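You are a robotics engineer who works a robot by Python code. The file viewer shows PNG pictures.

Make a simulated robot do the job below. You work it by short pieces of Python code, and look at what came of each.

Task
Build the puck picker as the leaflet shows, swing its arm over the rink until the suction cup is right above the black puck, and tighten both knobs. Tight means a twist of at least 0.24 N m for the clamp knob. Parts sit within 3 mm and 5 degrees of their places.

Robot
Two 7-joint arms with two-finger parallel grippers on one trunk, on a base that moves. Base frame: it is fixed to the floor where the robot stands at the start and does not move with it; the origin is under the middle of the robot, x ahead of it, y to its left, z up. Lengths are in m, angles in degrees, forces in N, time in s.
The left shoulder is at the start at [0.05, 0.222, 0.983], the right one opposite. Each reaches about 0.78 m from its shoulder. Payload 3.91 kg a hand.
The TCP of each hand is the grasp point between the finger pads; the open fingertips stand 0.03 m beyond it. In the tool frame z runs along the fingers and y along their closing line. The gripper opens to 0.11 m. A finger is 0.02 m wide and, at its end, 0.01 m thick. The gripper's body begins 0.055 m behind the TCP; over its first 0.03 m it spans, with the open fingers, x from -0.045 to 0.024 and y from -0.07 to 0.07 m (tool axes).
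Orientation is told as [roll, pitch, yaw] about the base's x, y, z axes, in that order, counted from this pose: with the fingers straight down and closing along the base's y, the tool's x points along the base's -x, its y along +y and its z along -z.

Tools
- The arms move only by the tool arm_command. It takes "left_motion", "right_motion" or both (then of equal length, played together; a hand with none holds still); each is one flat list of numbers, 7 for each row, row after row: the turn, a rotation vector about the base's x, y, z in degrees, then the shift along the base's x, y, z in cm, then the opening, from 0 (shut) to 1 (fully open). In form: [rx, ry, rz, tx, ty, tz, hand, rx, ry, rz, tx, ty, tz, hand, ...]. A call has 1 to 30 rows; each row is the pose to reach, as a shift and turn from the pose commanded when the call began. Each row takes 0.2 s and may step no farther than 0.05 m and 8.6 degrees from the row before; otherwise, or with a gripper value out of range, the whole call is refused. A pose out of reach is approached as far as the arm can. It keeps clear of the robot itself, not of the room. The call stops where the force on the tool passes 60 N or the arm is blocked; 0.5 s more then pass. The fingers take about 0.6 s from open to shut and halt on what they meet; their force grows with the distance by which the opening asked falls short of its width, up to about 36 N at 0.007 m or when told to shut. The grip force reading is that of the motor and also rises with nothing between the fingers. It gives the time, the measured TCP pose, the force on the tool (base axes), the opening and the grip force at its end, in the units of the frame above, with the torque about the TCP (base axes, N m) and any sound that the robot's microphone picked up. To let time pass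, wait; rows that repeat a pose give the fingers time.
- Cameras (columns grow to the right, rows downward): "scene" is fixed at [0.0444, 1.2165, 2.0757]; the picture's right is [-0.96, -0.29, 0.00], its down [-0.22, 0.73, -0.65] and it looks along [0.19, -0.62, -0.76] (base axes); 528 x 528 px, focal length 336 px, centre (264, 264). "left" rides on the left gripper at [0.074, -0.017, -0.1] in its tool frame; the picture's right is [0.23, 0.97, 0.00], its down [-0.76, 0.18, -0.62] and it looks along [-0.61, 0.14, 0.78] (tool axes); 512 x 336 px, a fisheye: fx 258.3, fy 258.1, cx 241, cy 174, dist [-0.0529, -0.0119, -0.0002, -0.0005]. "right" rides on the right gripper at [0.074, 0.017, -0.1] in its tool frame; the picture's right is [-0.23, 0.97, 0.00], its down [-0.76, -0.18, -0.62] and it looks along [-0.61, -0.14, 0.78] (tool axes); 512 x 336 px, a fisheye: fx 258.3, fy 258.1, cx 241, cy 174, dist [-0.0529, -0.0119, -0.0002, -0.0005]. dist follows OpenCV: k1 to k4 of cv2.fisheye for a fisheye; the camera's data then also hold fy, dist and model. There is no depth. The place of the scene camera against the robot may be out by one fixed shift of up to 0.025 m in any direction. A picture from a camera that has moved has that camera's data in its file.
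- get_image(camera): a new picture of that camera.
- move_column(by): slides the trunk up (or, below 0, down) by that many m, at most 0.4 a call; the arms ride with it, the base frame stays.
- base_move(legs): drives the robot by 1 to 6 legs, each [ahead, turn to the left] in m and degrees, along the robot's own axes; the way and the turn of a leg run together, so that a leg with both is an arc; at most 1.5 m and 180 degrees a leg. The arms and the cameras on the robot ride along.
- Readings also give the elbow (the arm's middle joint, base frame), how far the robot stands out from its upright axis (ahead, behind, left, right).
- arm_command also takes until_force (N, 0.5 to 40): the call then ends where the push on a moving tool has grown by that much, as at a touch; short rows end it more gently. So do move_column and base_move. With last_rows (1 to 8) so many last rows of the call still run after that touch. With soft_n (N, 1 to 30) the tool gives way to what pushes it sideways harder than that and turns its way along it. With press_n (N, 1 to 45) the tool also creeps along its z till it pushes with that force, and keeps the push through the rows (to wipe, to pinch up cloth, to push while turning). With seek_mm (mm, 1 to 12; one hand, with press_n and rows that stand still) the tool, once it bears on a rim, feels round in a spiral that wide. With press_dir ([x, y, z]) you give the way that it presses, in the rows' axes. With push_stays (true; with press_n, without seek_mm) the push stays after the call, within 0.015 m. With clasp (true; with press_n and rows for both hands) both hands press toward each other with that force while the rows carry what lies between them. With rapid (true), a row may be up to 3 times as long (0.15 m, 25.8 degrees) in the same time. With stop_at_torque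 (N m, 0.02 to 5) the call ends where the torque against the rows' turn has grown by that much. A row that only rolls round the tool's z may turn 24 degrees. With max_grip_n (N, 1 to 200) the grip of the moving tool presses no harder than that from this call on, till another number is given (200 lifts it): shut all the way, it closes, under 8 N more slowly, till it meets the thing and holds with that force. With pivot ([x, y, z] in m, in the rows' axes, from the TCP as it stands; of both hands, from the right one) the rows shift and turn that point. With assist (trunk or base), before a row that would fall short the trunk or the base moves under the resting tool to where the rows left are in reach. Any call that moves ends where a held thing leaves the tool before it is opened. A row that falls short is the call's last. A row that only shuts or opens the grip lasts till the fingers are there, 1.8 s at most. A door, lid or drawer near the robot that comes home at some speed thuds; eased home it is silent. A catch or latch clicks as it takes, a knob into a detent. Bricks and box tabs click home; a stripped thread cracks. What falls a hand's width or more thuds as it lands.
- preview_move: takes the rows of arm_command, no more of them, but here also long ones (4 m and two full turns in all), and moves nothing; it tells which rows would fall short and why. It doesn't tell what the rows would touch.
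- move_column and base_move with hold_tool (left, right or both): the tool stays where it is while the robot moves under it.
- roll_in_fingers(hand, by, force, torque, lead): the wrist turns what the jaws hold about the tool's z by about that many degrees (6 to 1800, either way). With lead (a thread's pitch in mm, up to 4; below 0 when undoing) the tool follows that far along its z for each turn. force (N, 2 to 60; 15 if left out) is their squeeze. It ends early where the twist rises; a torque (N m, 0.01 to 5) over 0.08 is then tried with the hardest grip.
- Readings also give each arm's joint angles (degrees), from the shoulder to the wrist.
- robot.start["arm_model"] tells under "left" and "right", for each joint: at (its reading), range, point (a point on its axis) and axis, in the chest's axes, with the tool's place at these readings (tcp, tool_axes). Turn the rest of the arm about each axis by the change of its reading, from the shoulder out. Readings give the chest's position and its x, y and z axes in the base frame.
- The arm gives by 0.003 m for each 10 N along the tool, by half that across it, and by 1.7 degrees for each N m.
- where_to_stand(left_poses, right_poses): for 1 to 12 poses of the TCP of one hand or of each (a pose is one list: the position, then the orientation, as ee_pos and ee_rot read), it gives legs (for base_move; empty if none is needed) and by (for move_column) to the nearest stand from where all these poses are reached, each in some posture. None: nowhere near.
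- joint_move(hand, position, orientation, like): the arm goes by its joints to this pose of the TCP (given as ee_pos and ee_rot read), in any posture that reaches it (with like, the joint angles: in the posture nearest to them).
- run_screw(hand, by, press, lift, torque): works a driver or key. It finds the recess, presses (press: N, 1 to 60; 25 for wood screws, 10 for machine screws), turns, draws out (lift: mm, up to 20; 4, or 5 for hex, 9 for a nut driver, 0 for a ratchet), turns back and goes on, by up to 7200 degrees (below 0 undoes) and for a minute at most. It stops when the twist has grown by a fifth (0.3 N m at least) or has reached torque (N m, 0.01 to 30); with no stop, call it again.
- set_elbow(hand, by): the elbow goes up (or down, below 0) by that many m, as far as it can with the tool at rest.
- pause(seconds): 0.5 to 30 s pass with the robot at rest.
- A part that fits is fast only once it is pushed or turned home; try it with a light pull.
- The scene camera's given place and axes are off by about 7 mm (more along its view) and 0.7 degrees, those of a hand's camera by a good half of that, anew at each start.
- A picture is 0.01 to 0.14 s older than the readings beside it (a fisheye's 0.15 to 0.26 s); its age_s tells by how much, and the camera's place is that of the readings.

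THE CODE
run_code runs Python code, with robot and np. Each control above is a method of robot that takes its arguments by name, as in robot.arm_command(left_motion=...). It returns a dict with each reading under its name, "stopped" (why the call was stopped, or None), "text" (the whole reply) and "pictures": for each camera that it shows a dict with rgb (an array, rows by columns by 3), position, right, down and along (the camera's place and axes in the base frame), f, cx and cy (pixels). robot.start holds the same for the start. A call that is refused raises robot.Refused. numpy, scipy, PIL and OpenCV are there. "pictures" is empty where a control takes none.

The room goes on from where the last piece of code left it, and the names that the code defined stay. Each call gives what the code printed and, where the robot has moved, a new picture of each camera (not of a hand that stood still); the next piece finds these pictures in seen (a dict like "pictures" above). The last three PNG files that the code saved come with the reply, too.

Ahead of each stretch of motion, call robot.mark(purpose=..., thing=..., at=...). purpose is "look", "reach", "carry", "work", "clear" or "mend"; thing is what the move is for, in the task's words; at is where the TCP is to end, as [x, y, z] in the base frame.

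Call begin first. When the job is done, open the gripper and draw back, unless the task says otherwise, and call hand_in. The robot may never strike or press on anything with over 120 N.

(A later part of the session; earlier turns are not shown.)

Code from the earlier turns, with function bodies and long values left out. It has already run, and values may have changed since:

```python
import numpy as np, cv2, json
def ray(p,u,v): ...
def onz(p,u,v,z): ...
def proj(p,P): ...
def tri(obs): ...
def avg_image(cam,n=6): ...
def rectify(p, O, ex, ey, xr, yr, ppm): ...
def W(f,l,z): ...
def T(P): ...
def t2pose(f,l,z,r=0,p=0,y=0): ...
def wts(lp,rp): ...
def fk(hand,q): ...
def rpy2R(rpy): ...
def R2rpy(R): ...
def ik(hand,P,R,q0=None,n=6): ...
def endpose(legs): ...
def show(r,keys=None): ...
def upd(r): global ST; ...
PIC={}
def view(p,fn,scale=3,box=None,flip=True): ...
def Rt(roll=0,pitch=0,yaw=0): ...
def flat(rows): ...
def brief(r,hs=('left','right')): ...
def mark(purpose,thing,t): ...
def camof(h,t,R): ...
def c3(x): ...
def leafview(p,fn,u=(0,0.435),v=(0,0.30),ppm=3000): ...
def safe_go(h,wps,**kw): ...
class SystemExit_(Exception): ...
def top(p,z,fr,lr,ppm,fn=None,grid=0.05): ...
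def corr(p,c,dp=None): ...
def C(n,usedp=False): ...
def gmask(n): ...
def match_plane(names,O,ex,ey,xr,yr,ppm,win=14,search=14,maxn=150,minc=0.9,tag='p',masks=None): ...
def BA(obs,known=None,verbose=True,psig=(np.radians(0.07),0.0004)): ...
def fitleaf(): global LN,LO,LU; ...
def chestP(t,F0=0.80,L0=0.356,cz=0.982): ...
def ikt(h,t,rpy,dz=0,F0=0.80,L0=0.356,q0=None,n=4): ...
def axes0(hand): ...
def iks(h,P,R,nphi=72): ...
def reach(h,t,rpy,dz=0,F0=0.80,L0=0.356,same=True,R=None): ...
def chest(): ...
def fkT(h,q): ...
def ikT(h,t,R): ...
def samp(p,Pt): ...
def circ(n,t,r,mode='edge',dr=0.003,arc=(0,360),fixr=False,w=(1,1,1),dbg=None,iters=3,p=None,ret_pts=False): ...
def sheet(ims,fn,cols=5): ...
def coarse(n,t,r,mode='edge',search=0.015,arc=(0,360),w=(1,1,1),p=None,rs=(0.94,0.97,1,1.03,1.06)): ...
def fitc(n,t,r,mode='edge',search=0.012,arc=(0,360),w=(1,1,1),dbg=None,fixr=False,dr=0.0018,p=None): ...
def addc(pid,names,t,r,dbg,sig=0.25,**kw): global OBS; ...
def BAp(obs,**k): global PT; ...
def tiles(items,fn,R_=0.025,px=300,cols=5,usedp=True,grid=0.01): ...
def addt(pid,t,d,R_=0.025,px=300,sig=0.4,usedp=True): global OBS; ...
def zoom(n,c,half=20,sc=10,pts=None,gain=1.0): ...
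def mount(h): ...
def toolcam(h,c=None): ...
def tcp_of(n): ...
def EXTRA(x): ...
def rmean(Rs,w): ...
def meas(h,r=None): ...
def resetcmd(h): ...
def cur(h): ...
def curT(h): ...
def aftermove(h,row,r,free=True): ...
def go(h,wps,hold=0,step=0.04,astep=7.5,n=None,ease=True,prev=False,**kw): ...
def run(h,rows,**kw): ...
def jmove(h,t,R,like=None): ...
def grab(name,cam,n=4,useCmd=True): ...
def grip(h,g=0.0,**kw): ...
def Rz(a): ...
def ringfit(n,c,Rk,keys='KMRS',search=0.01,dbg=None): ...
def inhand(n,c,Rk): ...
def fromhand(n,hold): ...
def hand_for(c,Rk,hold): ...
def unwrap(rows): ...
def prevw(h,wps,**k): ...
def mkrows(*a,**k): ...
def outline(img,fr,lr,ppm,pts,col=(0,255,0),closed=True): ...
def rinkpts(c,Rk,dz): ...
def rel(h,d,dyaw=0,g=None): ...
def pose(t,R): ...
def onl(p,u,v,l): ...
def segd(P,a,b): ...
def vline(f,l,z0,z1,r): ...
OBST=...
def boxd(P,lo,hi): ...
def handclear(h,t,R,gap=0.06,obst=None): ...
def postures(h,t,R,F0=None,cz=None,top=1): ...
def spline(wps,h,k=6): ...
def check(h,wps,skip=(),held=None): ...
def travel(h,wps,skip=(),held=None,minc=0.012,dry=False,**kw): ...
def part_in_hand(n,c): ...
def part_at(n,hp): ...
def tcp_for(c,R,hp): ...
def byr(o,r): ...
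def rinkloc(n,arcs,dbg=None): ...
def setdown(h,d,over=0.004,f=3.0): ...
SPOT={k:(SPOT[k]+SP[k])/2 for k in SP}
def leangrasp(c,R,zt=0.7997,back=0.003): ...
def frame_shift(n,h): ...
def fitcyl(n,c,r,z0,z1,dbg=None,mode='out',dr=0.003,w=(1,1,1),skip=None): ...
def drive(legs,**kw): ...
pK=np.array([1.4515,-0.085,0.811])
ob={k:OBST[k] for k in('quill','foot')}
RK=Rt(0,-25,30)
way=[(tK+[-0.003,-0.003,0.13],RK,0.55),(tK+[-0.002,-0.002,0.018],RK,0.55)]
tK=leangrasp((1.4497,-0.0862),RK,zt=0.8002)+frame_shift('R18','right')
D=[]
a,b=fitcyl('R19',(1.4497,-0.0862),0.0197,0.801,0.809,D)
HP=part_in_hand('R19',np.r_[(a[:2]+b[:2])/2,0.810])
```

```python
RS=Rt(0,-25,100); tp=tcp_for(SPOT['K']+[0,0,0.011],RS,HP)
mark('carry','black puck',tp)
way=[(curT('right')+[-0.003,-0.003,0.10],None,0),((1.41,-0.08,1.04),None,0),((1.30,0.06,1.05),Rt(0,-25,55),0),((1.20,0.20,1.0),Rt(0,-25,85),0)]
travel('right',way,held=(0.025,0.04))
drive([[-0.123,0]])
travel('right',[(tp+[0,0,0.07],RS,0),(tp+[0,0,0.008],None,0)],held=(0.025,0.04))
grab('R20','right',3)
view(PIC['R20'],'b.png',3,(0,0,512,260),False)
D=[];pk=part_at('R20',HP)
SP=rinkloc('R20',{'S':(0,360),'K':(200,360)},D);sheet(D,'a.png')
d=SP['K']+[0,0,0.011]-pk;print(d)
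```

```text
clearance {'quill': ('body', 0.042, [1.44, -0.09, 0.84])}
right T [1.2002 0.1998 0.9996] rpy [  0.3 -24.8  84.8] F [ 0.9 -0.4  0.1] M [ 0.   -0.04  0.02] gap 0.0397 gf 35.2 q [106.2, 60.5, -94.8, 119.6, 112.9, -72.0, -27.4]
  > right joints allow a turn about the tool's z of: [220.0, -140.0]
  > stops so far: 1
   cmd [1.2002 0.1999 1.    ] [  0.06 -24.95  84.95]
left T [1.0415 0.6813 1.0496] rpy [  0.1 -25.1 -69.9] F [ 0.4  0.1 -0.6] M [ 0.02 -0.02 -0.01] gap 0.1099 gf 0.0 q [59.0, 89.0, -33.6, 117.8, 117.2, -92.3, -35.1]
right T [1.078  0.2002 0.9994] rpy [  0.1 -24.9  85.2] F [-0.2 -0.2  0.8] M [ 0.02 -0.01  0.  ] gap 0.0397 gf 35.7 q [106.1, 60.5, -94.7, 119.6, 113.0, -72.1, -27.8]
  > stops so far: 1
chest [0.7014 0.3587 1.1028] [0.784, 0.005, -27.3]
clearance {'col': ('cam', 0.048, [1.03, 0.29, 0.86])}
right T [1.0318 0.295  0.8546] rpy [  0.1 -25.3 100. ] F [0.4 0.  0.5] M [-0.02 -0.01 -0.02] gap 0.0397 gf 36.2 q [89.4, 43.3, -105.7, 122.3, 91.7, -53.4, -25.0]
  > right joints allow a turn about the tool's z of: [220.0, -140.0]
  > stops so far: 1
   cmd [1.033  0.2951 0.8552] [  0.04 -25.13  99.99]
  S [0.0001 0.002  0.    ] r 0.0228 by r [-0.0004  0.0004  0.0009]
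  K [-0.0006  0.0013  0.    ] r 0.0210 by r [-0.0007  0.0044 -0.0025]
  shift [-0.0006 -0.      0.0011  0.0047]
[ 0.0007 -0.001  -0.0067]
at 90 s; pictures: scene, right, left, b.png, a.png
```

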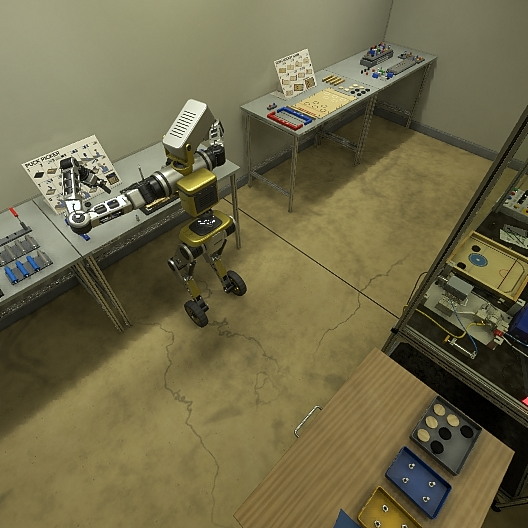

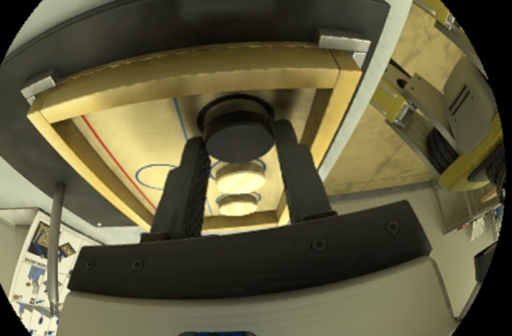

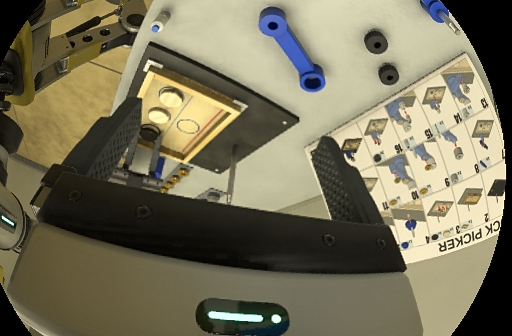

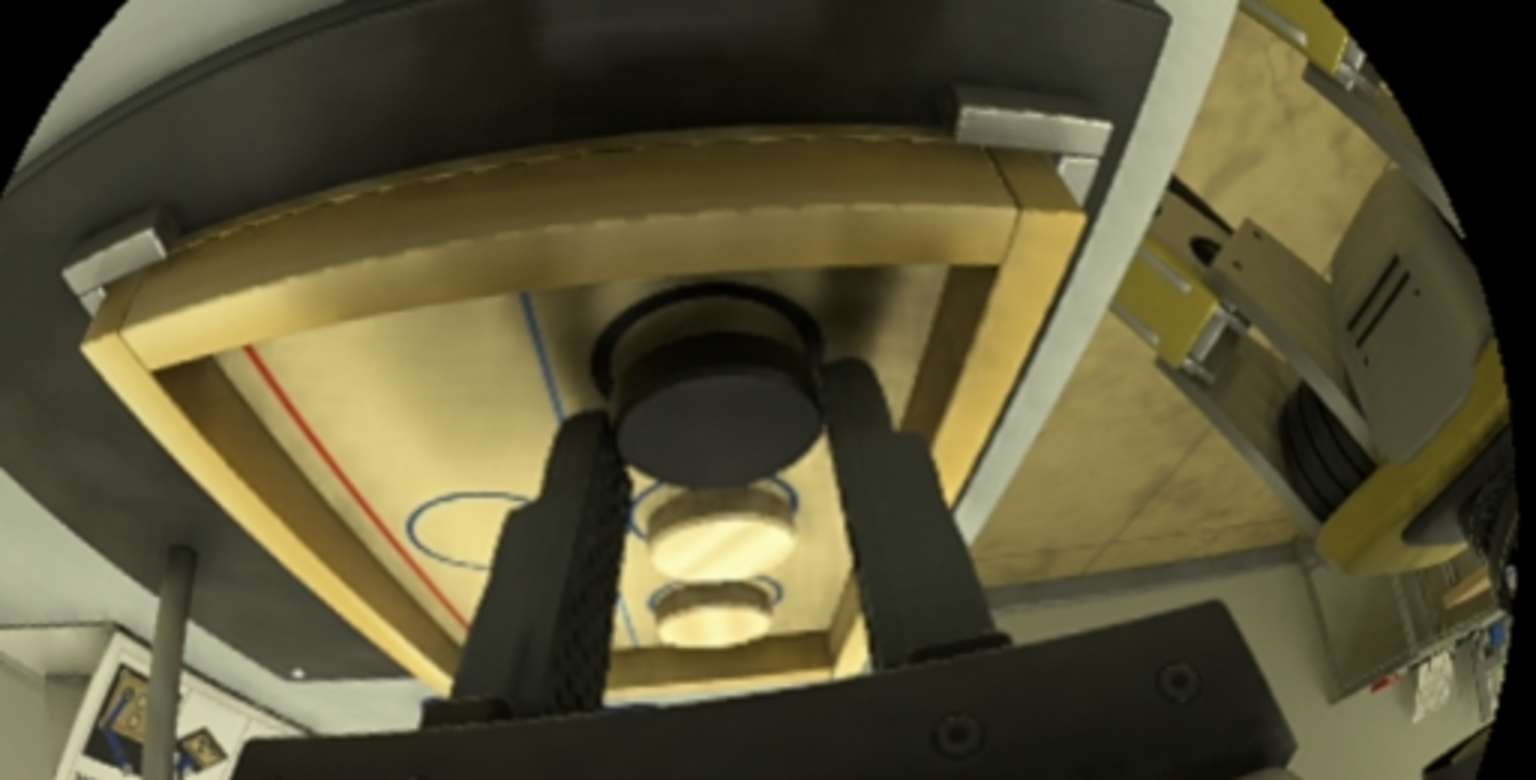

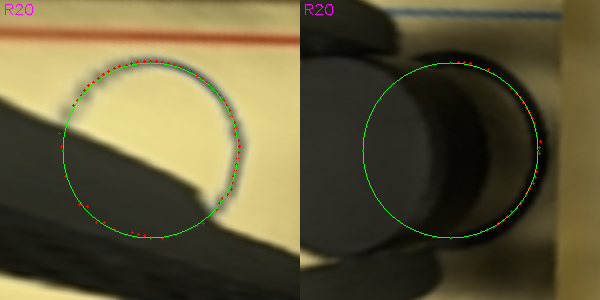

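```python
setdown('right',d+[0,-0.0005,0])
grab('R21','right',4)
D=[];SP=rinkloc('R21',{'S':(-110,60),'K':(200,360)},D)
print('model',part_at('R21',HP)-SP['K'])
def ringview(n,c,z,rs,R_=0.035,ppm=7000,gain=1.6):
    img=top(C(n),z,(c[0]-R_,c[0]+R_),(c[1]-R_,c[1]+R_),ppm,grid=None); img=(255*(img/255.)**(1/gain)).astype(np.uint8).copy()
    for r in rs:
        for a in np.radians(np.arange(0,360,10)): cv2.circle(img,(int(round((R_+r*np.cos(a))*ppm)),int(round((R_+r*np.sin(a))*ppm))),1,(255,0,0),-1)
    return img
z=SP['K'][2]
sheet([ringview('R21',SP['K'],z,[0.0215]),ringview('R21',SP['K'],z+0.001,[0.02]),ringview('R21',SP['K'],z+0.011,[0.0195])],'a.png')
```

```text
STOPPED: stopped in row 4 (right hand): the force on the tool changed by as much as was asked; the commanded pose now lies on the row's line, as far along as the tool got
right T [1.0339 0.2928 0.8479] rpy [  0.1 -25.3 100.1] F [-1.4  0.1 -0.5] M [-0.04 -0.02  0.04] gap 0.0397 gf 36.0 q [88.7, 43.6, -105.9, 122.0, 91.0, -53.1, -25.6]
  > right joints allow a turn about the tool's z of: [190.0, -140.0]
  > stops so far: 1
  > stopped in row 4 (right hand): the force on the tool changed by as much as was asked; the commanded pose now lies on the row's line, as far along as the tool got
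   cmd [1.034  0.2934 0.8484] [  0.09 -25.19 100.04]
  S [0.0002 0.0041 0.    ] r 0.0233 by r [-0.0017 -0.0018  0.0028]
  K [-0.0001  0.0035  0.    ] r 0.0225 by r [ 0.0001 -0.0024  0.0042]
  shift [-0.0002  0.0027  0.0006  0.0886]
model [ 0.0004 -0.0038  0.0115]
at 91 s; pictures: scene, right, a.png
```

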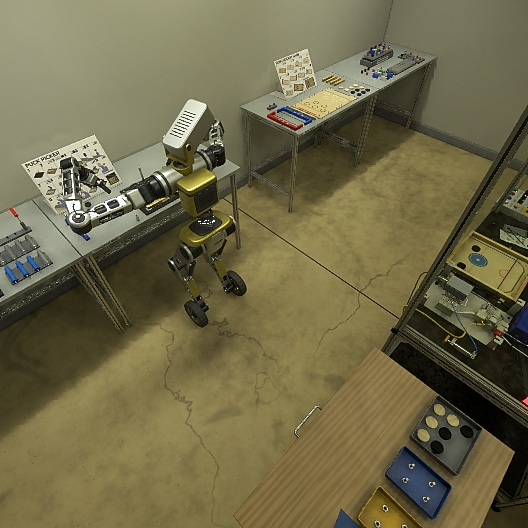

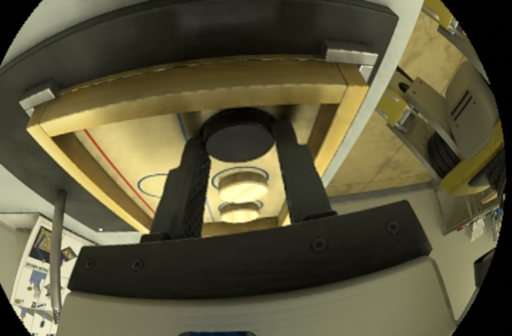

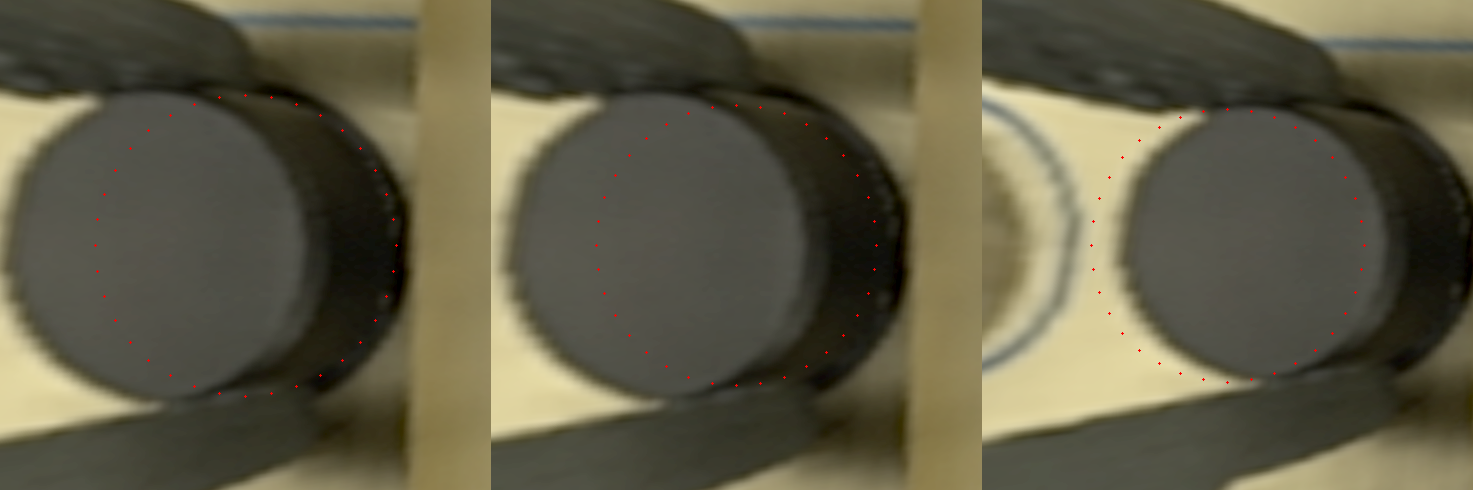

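```python
go('right',[rel('right',(-0.0003,0.0026,0.0003))],n=2)
grab('R22','right',4)
SP=rinkloc('R22',{'S':(-110,60),'K':(200,360)});z=SP['K'][2]
sheet([ringview('R22',SP['K'],z,[0.0215]),ringview('R22',SP['K'],z+0.01,[0.0186]),ringview('R22',SP['M'],z+0.01,[0.0186])],'a.png')
```

```text
right T [1.0343 0.2955 0.8487] rpy [  0.1 -25.3 100. ] F [0.2 1.2 0.6] M [0.03 0.01 0.02] gap 0.0397 gf 35.9 q [88.6, 43.0, -105.8, 121.6, 91.0, -53.1, -25.2]
  > right joints allow a turn about the tool's z of: [190.0, -140.0]
  > stops so far: 1
   cmd [1.0343 0.2958 0.8491] [  0.09 -25.18 100.02]
  S [0.001  0.0062 0.    ] r 0.0236 by r [-0.0015 -0.0015  0.0037]
  K [0.0004 0.0047 0.    ] r 0.0223 by r [0.0005 0.0003 0.0033]
  shift [0.0003 0.0031 0.0013 0.2967]
at 92 s; pictures: scene, a.png
```

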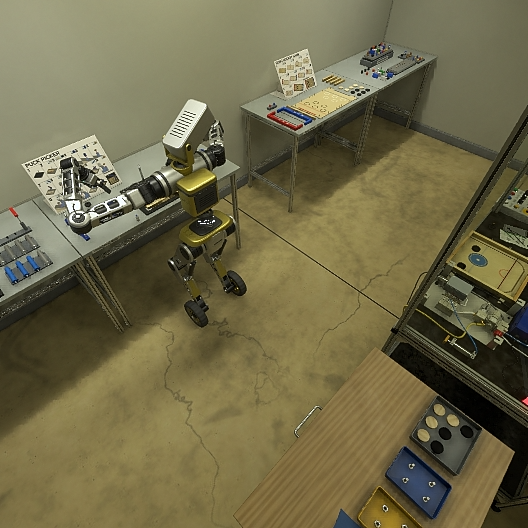

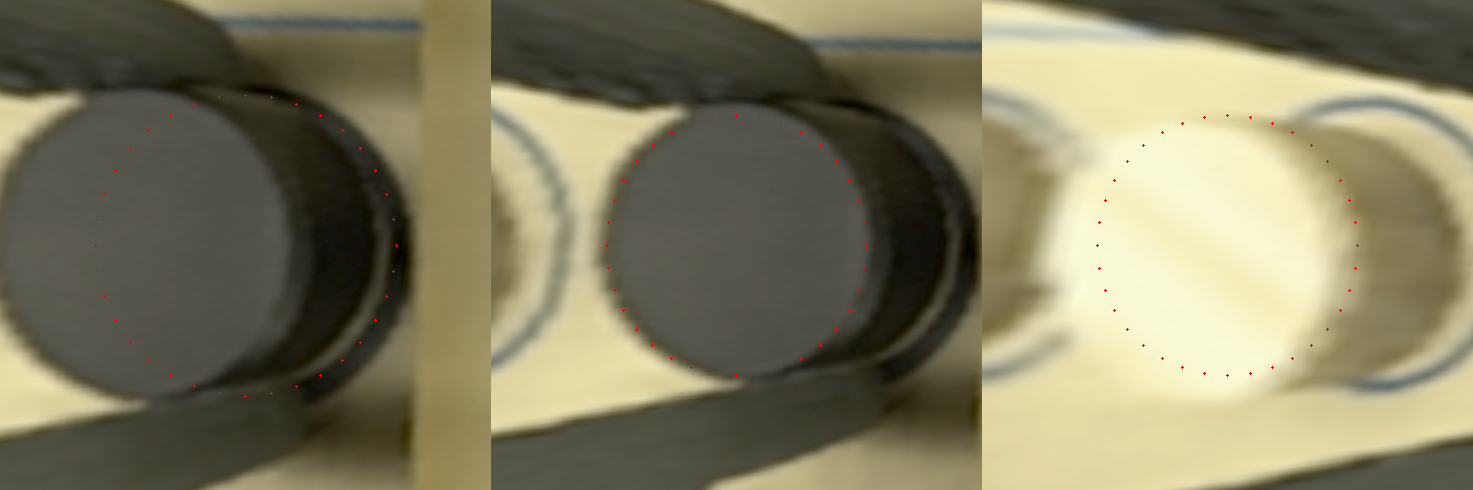

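```python
pC=T(onz(C('R8'),475,227.5,0.809));print(pC,T(onz(C('S'),201.7,178.4,0.809)),T(onz(C('S'),195.3,146.7,0.809)))
mark('clear','black puck',curT('right')+[0,0,0.07])
grip('right',0.44)
RC=Rt(0,0,10); tC=np.array([0.99,0.075,0.8315])
mark('reach','light puck',tC)
way=[(curT('right')+[0.003,-0.02,0.085],None,0.45),((1.04,0.15,0.94),Rt(0,-5,45),0.55),(tC+[0.005,0,0.055],RC,0.55)]
travel('right',way)
grab('R23','right',3)
D=[];o=fitc('R23',(0.99,0.075,0.809),0.0195,'in',w=(1,0.3,-1),search=0.02,dbg=D);print(o['c'],o['r']);sheet(D,'a.png')
```

```text
[1.0083 0.0756 0.809 ] [1.0124 0.094  0.809 ] [ 1.337  -0.1121  0.809 ]
right T [1.0343 0.2956 0.8486] rpy [  0.1 -25.3 100. ] F [ 0.4 -0.6 -0.4] M [ 0.   -0.01 -0.02] gap 0.0486 gf 0.0 q [88.6, 43.0, -105.8, 121.6, 91.0, -53.1, -25.2]
  > right joints allow a turn about the tool's z of: [190.0, -140.0]
  > stops so far: 1
   cmd [1.0346 0.2957 0.8493] [  0.1  -25.19 100.02]
clearance {'col': ('fing', 0.041, [1.04, 0.19, 0.94])}
right T [0.9933 0.0744 0.8864] rpy [-0.1  0.3  9.7] F [ 0.5 -0.6  0.1] M [-0.03  0.04 -0.01] gap 0.0594 gf 0.1 q [105.2, 78.8, -112.7, 136.6, 86.4, -82.8, 47.3]
  > right joints allow a turn about the tool's z of: [120.0, -220.0]
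  > stops so far: 1
   cmd [0.9946 0.0748 0.8864] [-0.03  0.08  9.91]
[0.9972 0.0801 0.809 ] 0.02002683297987648
at 96 s; pictures: scene, right, a.png
```

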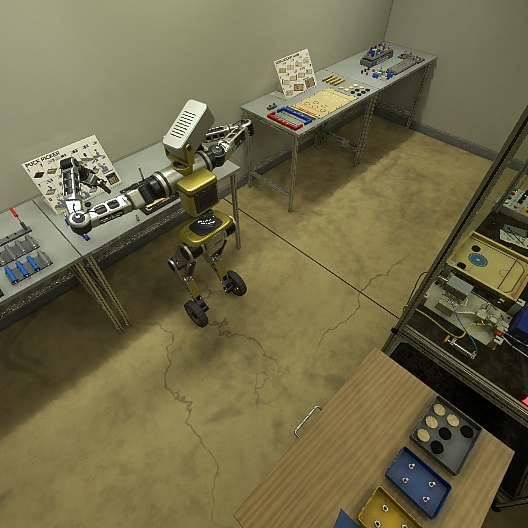

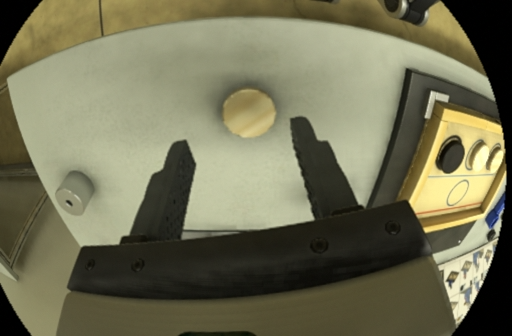

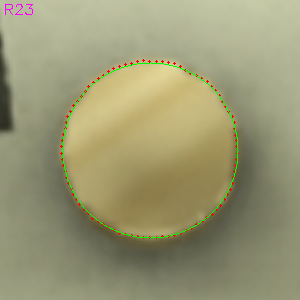

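```python
tC=np.array([0.9972,0.0801,0.8322])+frame_shift('R23','right')*[1,1,0]
go('right',[(tC+[0,0,0.02],RC,0.52),(tC,RC,0.47)],step=0.02)
grip('right',0)
grab('R24','right',3)
D=[];o=fitc('R24',(0.9972,0.0801,0.809),0.02,'in',w=(1,0.3,-1),search=0.004,arc=[(-50,70),(130,250)],dbg=D);cC=byr(o,0.02005);print(o['c'],o['r'],cC)
HP=part_in_hand('R24',(o['c']+cC)/2);print(HP)
RS=Rt(0,0,0); tp=tcp_for(SPOT['S']+[0,0,0.009],RS,HP)
mark('carry','light puck',tp)
travel('right',[(curT('right')+[0,0,0.075],None,0),((1.04,0.22,0.925),RS,0),(tp+[0,0,0.065],RS,0),(tp+[0,0,0.012],None,0)],held=(0.02,0.035))
grab('R25','right',4)
view(PIC['R25'],'b.png',3,(0,0,512,260),False)
```

```text
right T [0.997  0.0797 0.8298] rpy [ 0.1  0.2 10.2] F [-0.1  0.   0.9] M [-0.04 -0.01  0.  ] gap 0.0516 gf 0.1 q [96.8, 75.0, -117.3, 133.7, 76.8, -73.9, 49.5]
  > right joints allow a turn about the tool's z of: [120.0, -220.0]
  > stops so far: 1
   cmd [0.9978 0.0803 0.8318] [ 0.03  0.02 10.04]
right T [0.997  0.0797 0.8299] rpy [ 0.1  0.2 10.2] F [-0.5  0.5  0.6] M [-0.02 -0.   -0.01] gap 0.0396 gf 36.5 q [96.8, 75.0, -117.3, 133.7, 76.7, -73.9, 49.5]
  > right joints allow a turn about the tool's z of: [120.0, -220.0]
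  > stops so far: 1
   cmd [0.9977 0.0803 0.8315] [ 0.05  0.04 10.07]
[0.9986 0.0803 0.809 ] 0.0201746480478822 [0.9981 0.0803 0.8097]
[-0.0011 -0.0001  0.0214]
clearance {'col': ('held', 0.038, [1.03, 0.19, 0.92])}
right T [1.0954 0.3692 0.8552] rpy [-0.1  0.  -0. ] F [-0.4  0.   0. ] M [ 0.04 -0.03 -0.01] gap 0.0396 gf 35.3 q [95.4, 10.9, -106.7, 96.2, 93.8, -73.9, 83.5]
  > right joints allow a turn about the tool's z of: [90.0, -250.0]
  > stops so far: 1
   cmd [1.0955 0.3685 0.8559] [-0.    0.    0.01]
at 101 s; pictures: scene, right, b.png
```

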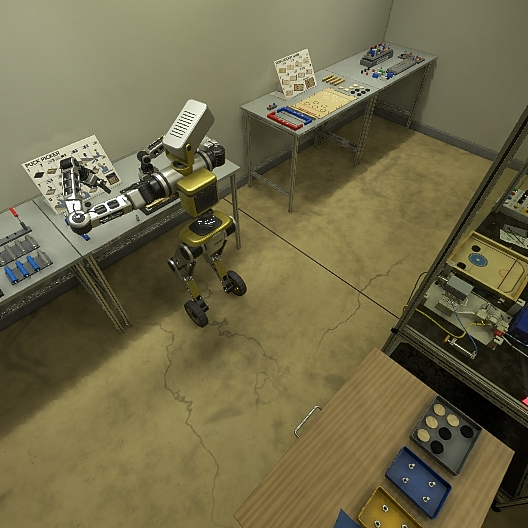

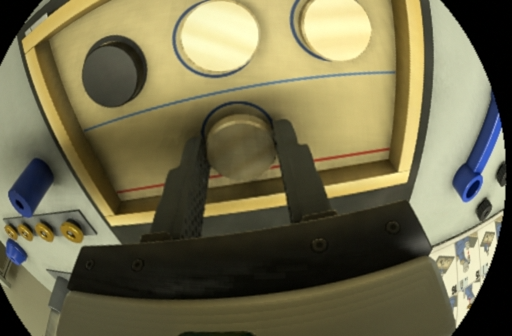

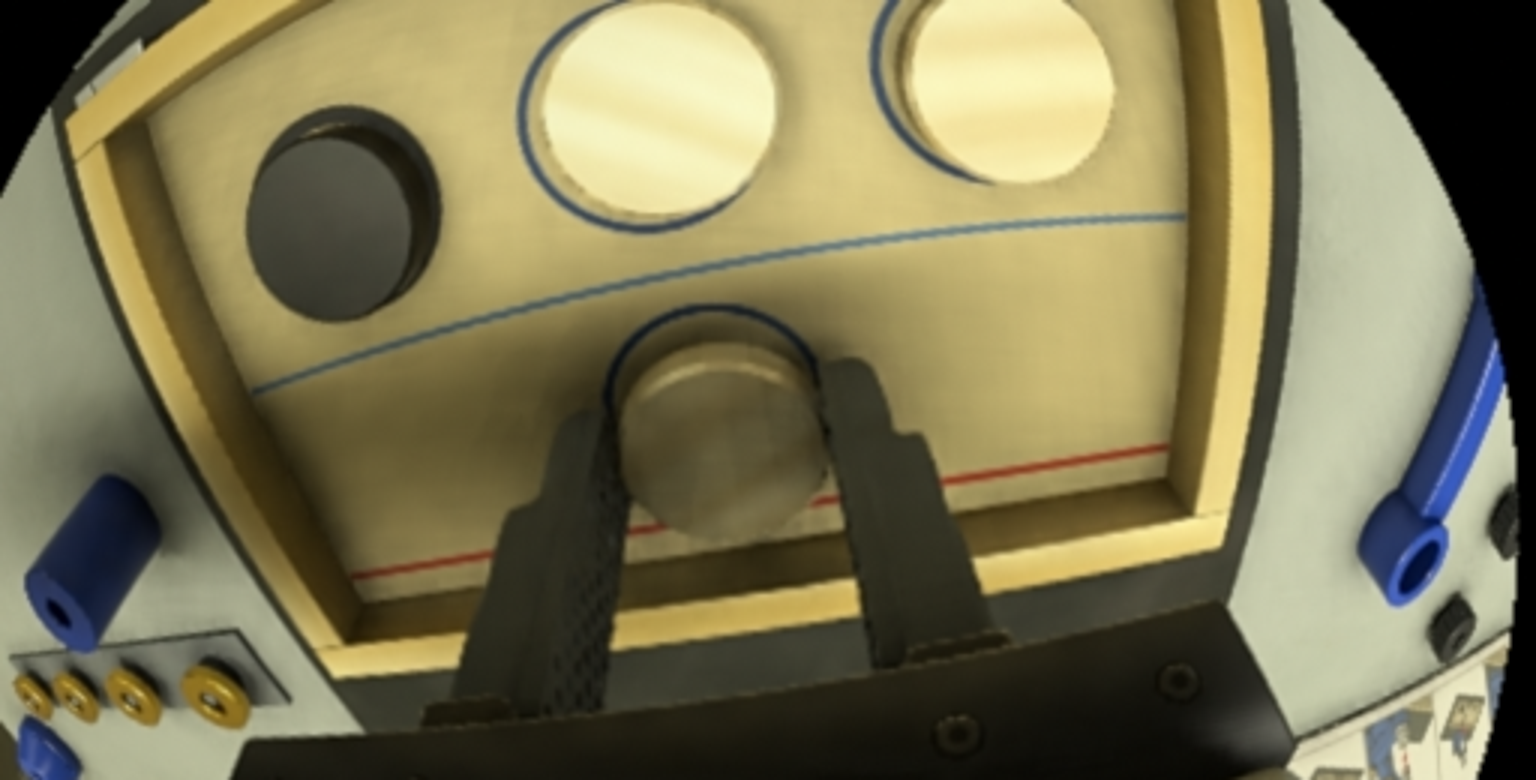

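```python
D=[];SP=rinkloc('R25',{'S':(110,250),'M':(-150,20),'R':(-130,-10)},D);z=SP['K'][2]
for k,arc,mode in(('M',(-110,110),'in'),('R',(-110,130),'in'),('K',(-160,30),'out')):
    o=fitc('R25',SP[k]+[0,0,0.0093],0.0195,mode,search=0.005,arc=arc,dbg=D);print(k,o['c']-SP[k],o['r'])
pk=part_at('R25',HP);d=SP['S']+[0,0,0.0088]-pk;print(d)
sheet(D,'a.png',6)
sheet([ringview('R25',SP[k],z+0.01,[0.0186]) for k in 'KMR'],'b.png')
```

```text
S [ 0.0008 -0.0011  0.    ] r 0.0224 by r [ 0.0016 -0.0013 -0.0015]
  M [ 0.001 -0.001  0.   ] r 0.0225 by r [ 0.0011 -0.0011 -0.0008]
  R [ 0.001  -0.0009  0.    ] r 0.0228 by r [ 0.0009 -0.0012  0.001 ]
  shift [ 0.001  -0.001  -0.     -0.1069]
M [-0.0018  0.002   0.0093] 0.021146243313348644
R [0.0015 0.0009 0.0093] 0.019403151226741258
K [0.0012 0.0019 0.0093] 0.020679710627522725
[ 0.0009 -0.0019 -0.0123]
at 101 s; pictures: a.png, b.png
```

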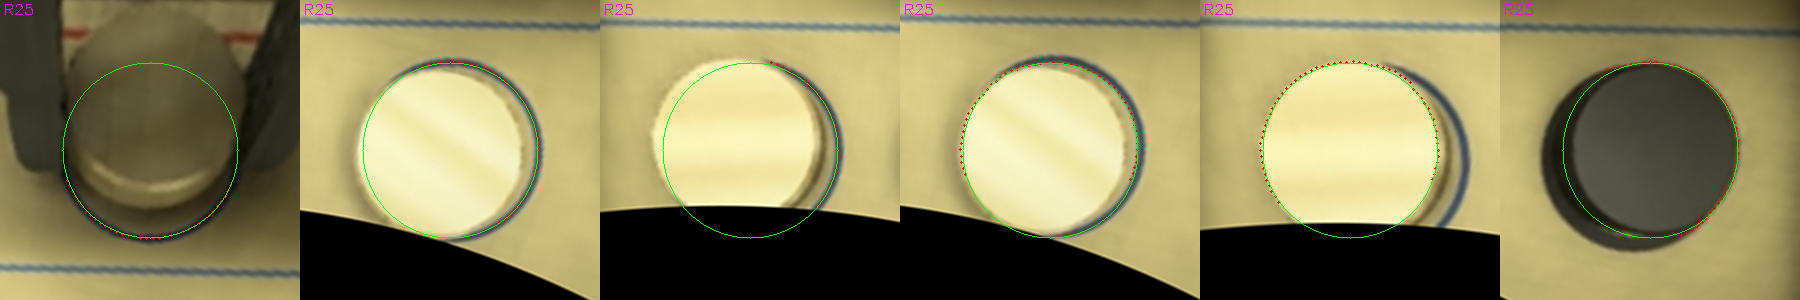

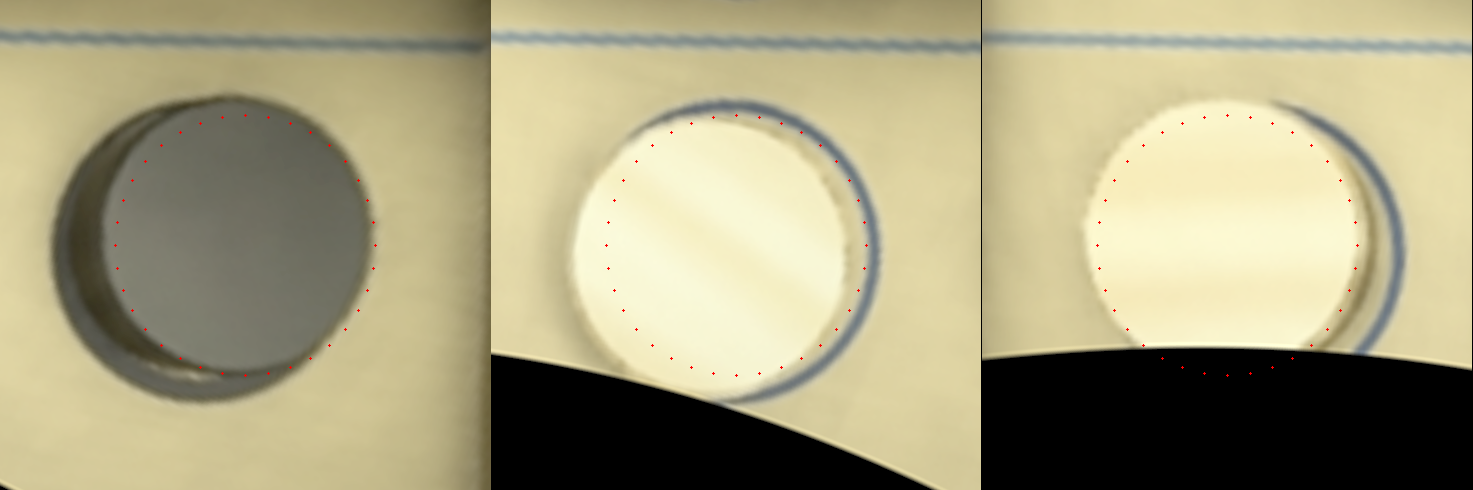

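```python
setdown('right',d+[-0.0003,-0.0003,0])
grab('R26','right',4)
D=[];SP=rinkloc('R26',{'S':(110,250),'M':(-150,20),'R':(-130,-10)},D);z=SP['K'][2]
print(part_at('R26',HP)-SP['S'])
sheet([ringview('R26',SP['S'],z,[0.0226]),ringview('R26',SP['S'],z+0.0088,[0.02])],'b.png')
```

```text
STOPPED: stopped in row 5 (right hand): the force on the tool changed by as much as was asked; the commanded pose now lies on the row's line, as far along as the tool got
right T [1.0956 0.3664 0.8466] rpy [-0.1  0.  -0. ] F [-0.4 -0.2  0.7] M [0.02 0.   0.01] gap 0.0396 gf 36.0 q [94.5, 11.2, -107.3, 96.2, 92.8, -73.2, 83.3]
  > right joints allow a turn about the tool's z of: [90.0, -250.0]
  > stops so far: 1
  > stopped in row 5 (right hand): the force on the tool changed by as much as was asked; the commanded pose now lies on the row's line, as far along as the tool got
   cmd [1.0957 0.3669 0.8476] [-0.05  0.01  0.07]
  S [ 0.0007 -0.0009  0.    ] r 0.0226 by r [ 0.0007 -0.0009  0.    ]
  M [ 0.0002 -0.0008  0.    ] r 0.0227 by r [ 0.0001 -0.0007  0.0009]
  R [0.0001 0.0001 0.    ] r 0.0231 by r [-0.0003 -0.001   0.0031]
  shift [-0.0001 -0.0006  0.0016 -0.0633]
[ 0.0003 -0.0007  0.0111]
at 103 s; pictures: scene, right, b.png
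```

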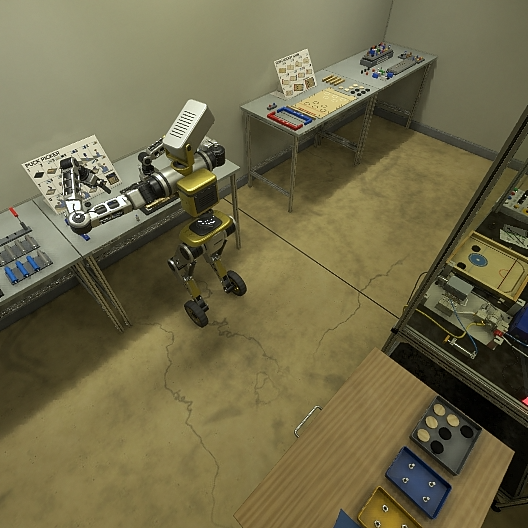

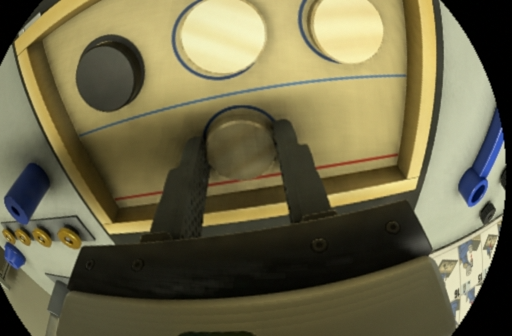

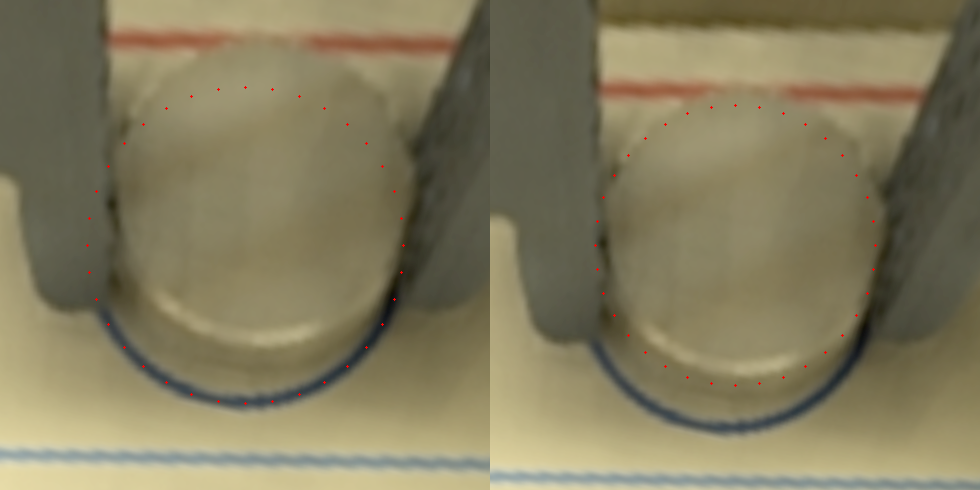

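```python
mark('clear','light puck',curT('right')+[0,0,0.03])
grip('right',0.46)
RM=Rt(0,0,25); tM=SPOT['M']+[0,0,0.0335]
mark('mend','light puck',tM)
travel('right',[(curT('right')+[0,0,0.03],None,0.47),(tM+[0,0,0.032],RM,0.5)],step=0.025)
grab('R27','right',4)
view(PIC['R27'],'b.png',3,(0,0,512,260),False)
D=[];SP=rinkloc('R27',{'M':(190,330),'R':(200,300)},D);z=SP['K'][2];sheet(D,'c.png')
sheet([ringview('R27',SP[k],z+0.01,[0.0186]) for k in 'KMRS'],'a.png',2)
```

```text
right T [1.0955 0.3664 0.8465] rpy [-0.1  0.1 -0. ] F [-0.4 -1.2 -0.3] M [-0.   -0.01 -0.02] gap 0.0506 gf 0.1 q [94.4, 11.2, -107.3, 96.2, 92.8, -73.2, 83.3]
  > right joints allow a turn about the tool's z of: [90.0, -250.0]
  > stops so far: 1
   cmd [1.0956 0.3669 0.8475] [-0.03  0.04  0.05]
clearance {}
right T [1.0345 0.3687 0.8777] rpy [-0.2  0.  25. ] F [ 0.2 -0.4 -0.4] M [ 0.01 -0.   -0.02] gap 0.0548 gf 0.0 q [98.7, 12.0, -104.9, 109.9, 93.6, -75.0, 70.8]
  > right joints allow a turn about the tool's z of: [100.0, -240.0]
  > stops so far: 1
   cmd [1.0338 0.3694 0.8786] [-0.06 -0.02 24.98]
  M [-0.0012 -0.0013  0.    ] r 0.0225 by r [-0.0009 -0.0013 -0.0008]
  R [0.0038 0.0027 0.    ] r 0.0291 by r [-0.0144 -0.0161  0.0364]
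  shift [-0.0032 -0.0022  0.0092 -2.9169]
at 105 s; pictures: scene, right, b.png, c.png, a.png
```

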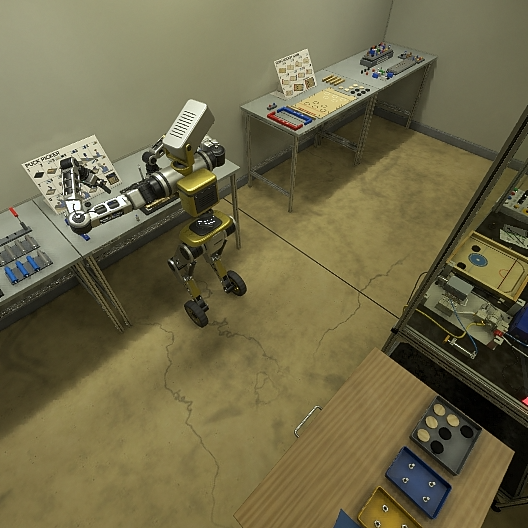

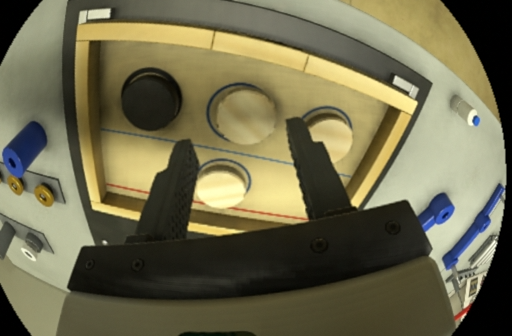

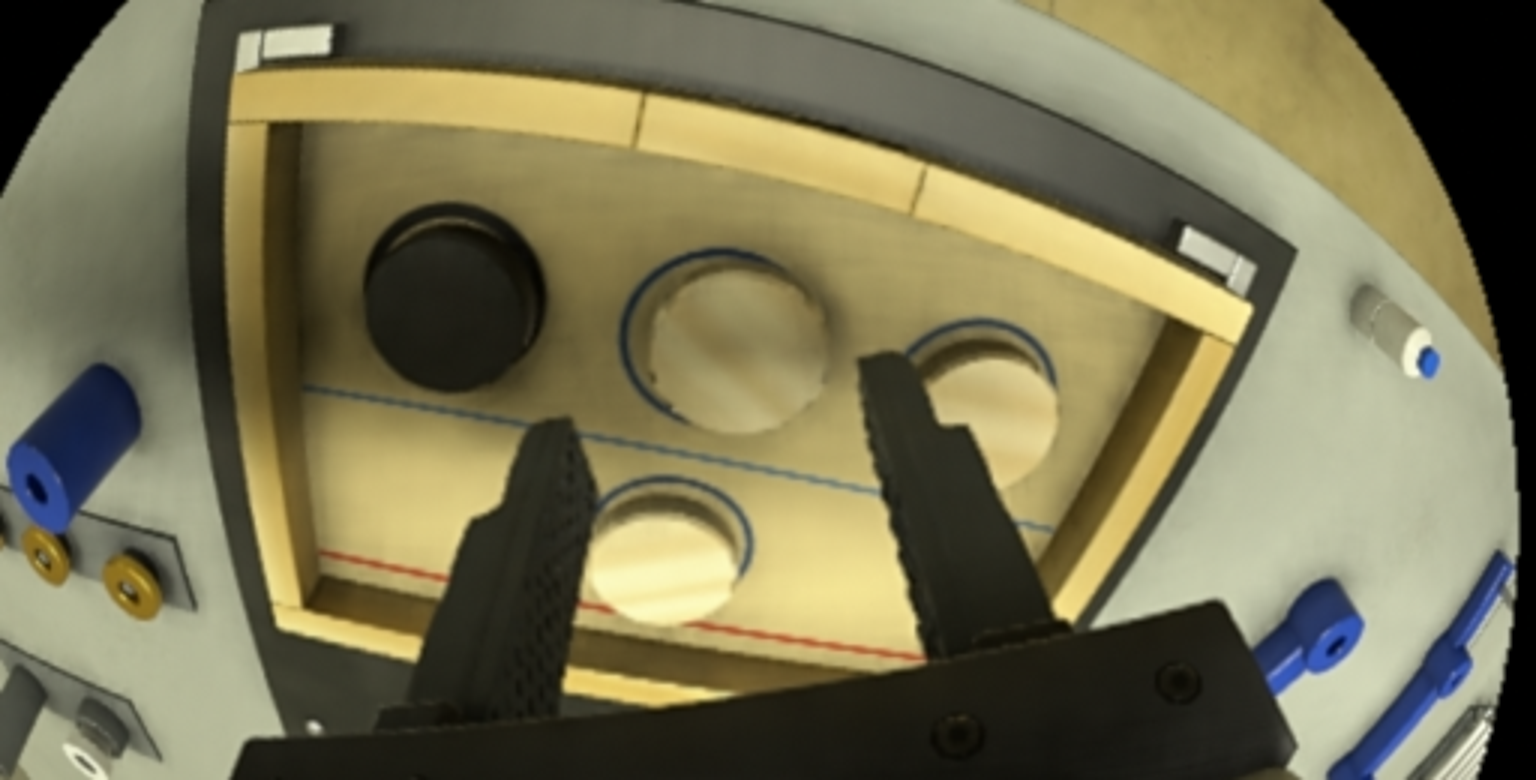

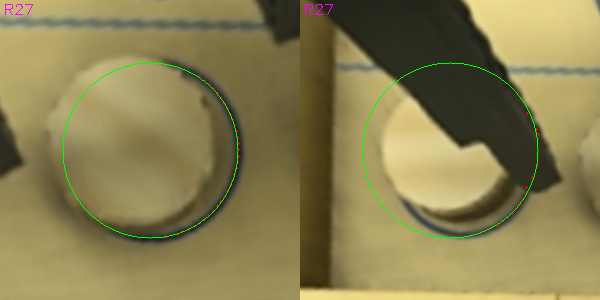

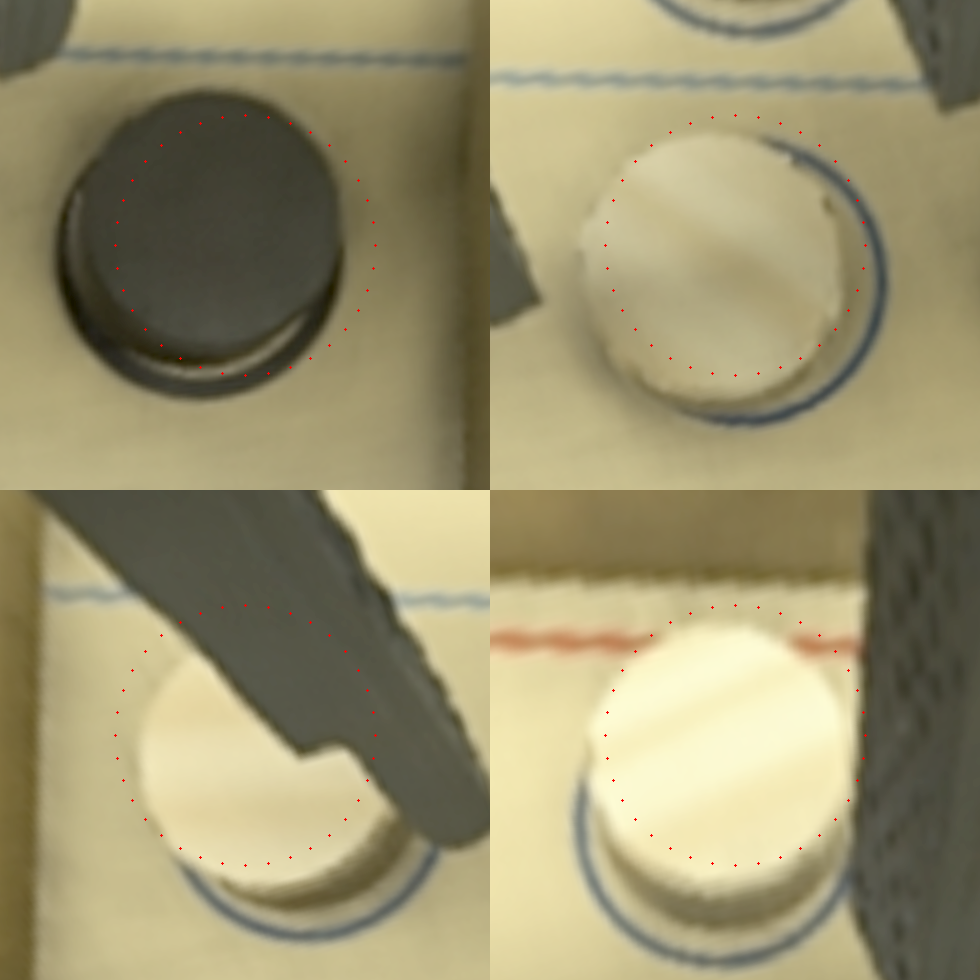

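```python
D=[];SP=rinkloc('R27',{'M':(190,330),'R':(130,212),'S':(90,230)},D);z=SP['K'][2];sheet(D,'c.png')
sheet([ringview('R27',SP[k],z+0.01,[0.0186]) for k in 'KMRS'],'a.png',2)
print(SP,PIC['R27']['tcp'])
tiles([('R27',(0.9705,0.492,z+0.005)),('R27',(0.967,0.243,z+0.005))],'b.png',px=500,grid=0.005)
```

```text
M [-0.0012 -0.0013  0.    ] r 0.0225 by r [-0.0009 -0.0013 -0.0008]
  R [-0.0017 -0.0016  0.    ] r 0.0222 by r [-0.0004 -0.0002 -0.0029]
  S [-0.0015 -0.0013  0.    ] r 0.0224 by r [-0.0001 -0.0012 -0.0017]
  shift [-0.0012 -0.0013 -0.0004  0.1957]
{'K': array([1.0313, 0.3031, 0.8128]), 'M': array([1.0325, 0.3681, 0.8129]), 'R': array([1.0336, 0.4331, 0.8131]), 'S': array([1.0955, 0.367 , 0.813 ])} [1.034  0.3692 0.8783]
at 105 s; pictures: c.png, a.png, b.png
```

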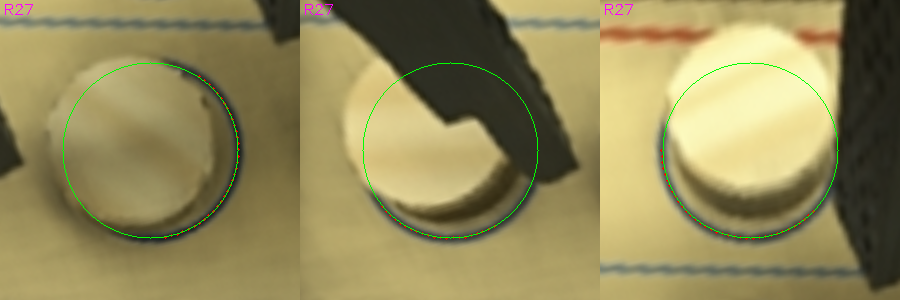

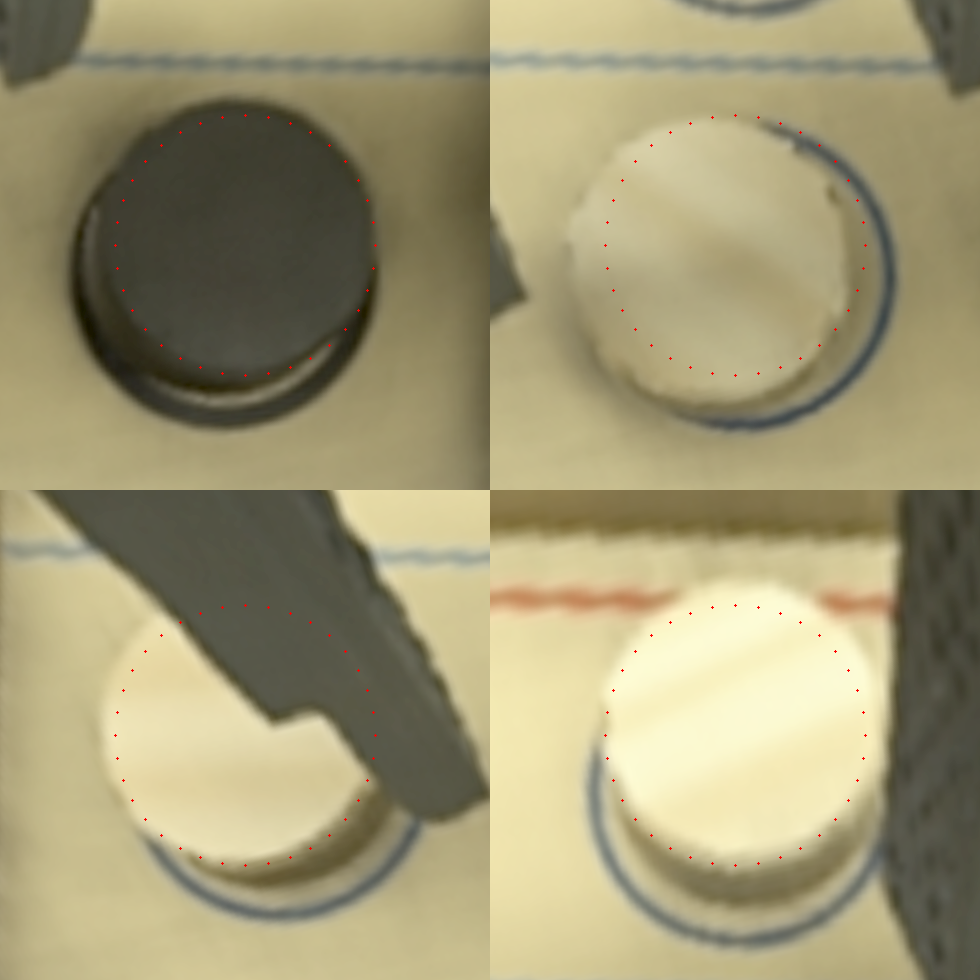

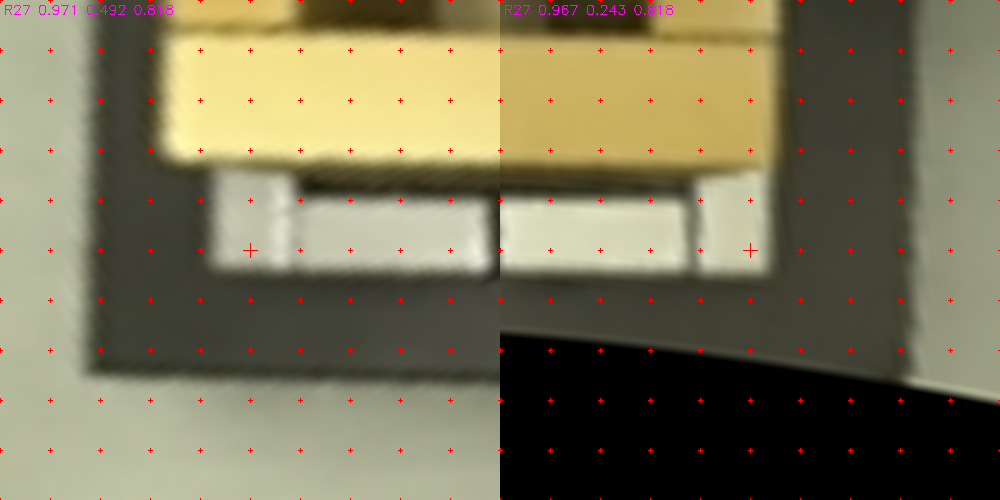

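```python
fs=frame_shift('R27','right')
tM=SP['M']+[-0.0003,-0.0003,0.0345]+fs
go('right',[(tM,RM,0.5)],step=0.012)
grip('right',0.33,max_grip_n=12)
grab('R28','right',4)
D=[];SP=rinkloc('R28',{'M':(130,280),'R':(130,200),'S':(90,230)},D);z=SP['K'][2];sheet(D,'c.png')
sheet([ringview('R28',SP[k],z+0.01,[0.0186]) for k in 'KMRS'],'a.png',2)
```

```text
right T [1.0319 0.3665 0.8479] rpy [-0.2  0.1 25. ] F [-0.8  0.4 -0.2] M [-0.01 -0.    0.02] gap 0.0548 gf 0.0 q [95.4, 11.5, -107.7, 109.4, 89.5, -72.7, 71.8]
  > right joints allow a turn about the tool's z of: [100.0, -240.0]
  > stops so far: 1
   cmd [1.0318 0.3679 0.8479] [-0.03  0.01 24.99]
right T [1.032  0.3665 0.8481] rpy [-0.2  0.1 25. ] F [0.5 0.1 0.6] M [-0.    0.01  0.  ] gap 0.0401 gf 10.6 q [95.5, 11.5, -107.7, 109.4, 89.5, -72.7, 71.8]
  > right joints allow a turn about the tool's z of: [100.0, -240.0]
  > stops so far: 1
   cmd [1.0317 0.3678 0.848 ] [-0.06  0.01 24.99]
  M [ 0.0001 -0.0007  0.    ] r 0.0229 by r [-0.0008 -0.0009  0.0015]
  R [-0.0001 -0.0004  0.    ] r 0.0229 by r [-0.0012 -0.0016  0.0019]
  S [ 0.0003 -0.0007  0.    ] r 0.0226 by r [ 0.0005 -0.0007 -0.0001]
  shift [-0.0004 -0.0008  0.0007  0.0585]
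at 108 s; pictures: scene, right, c.png, a.png
```

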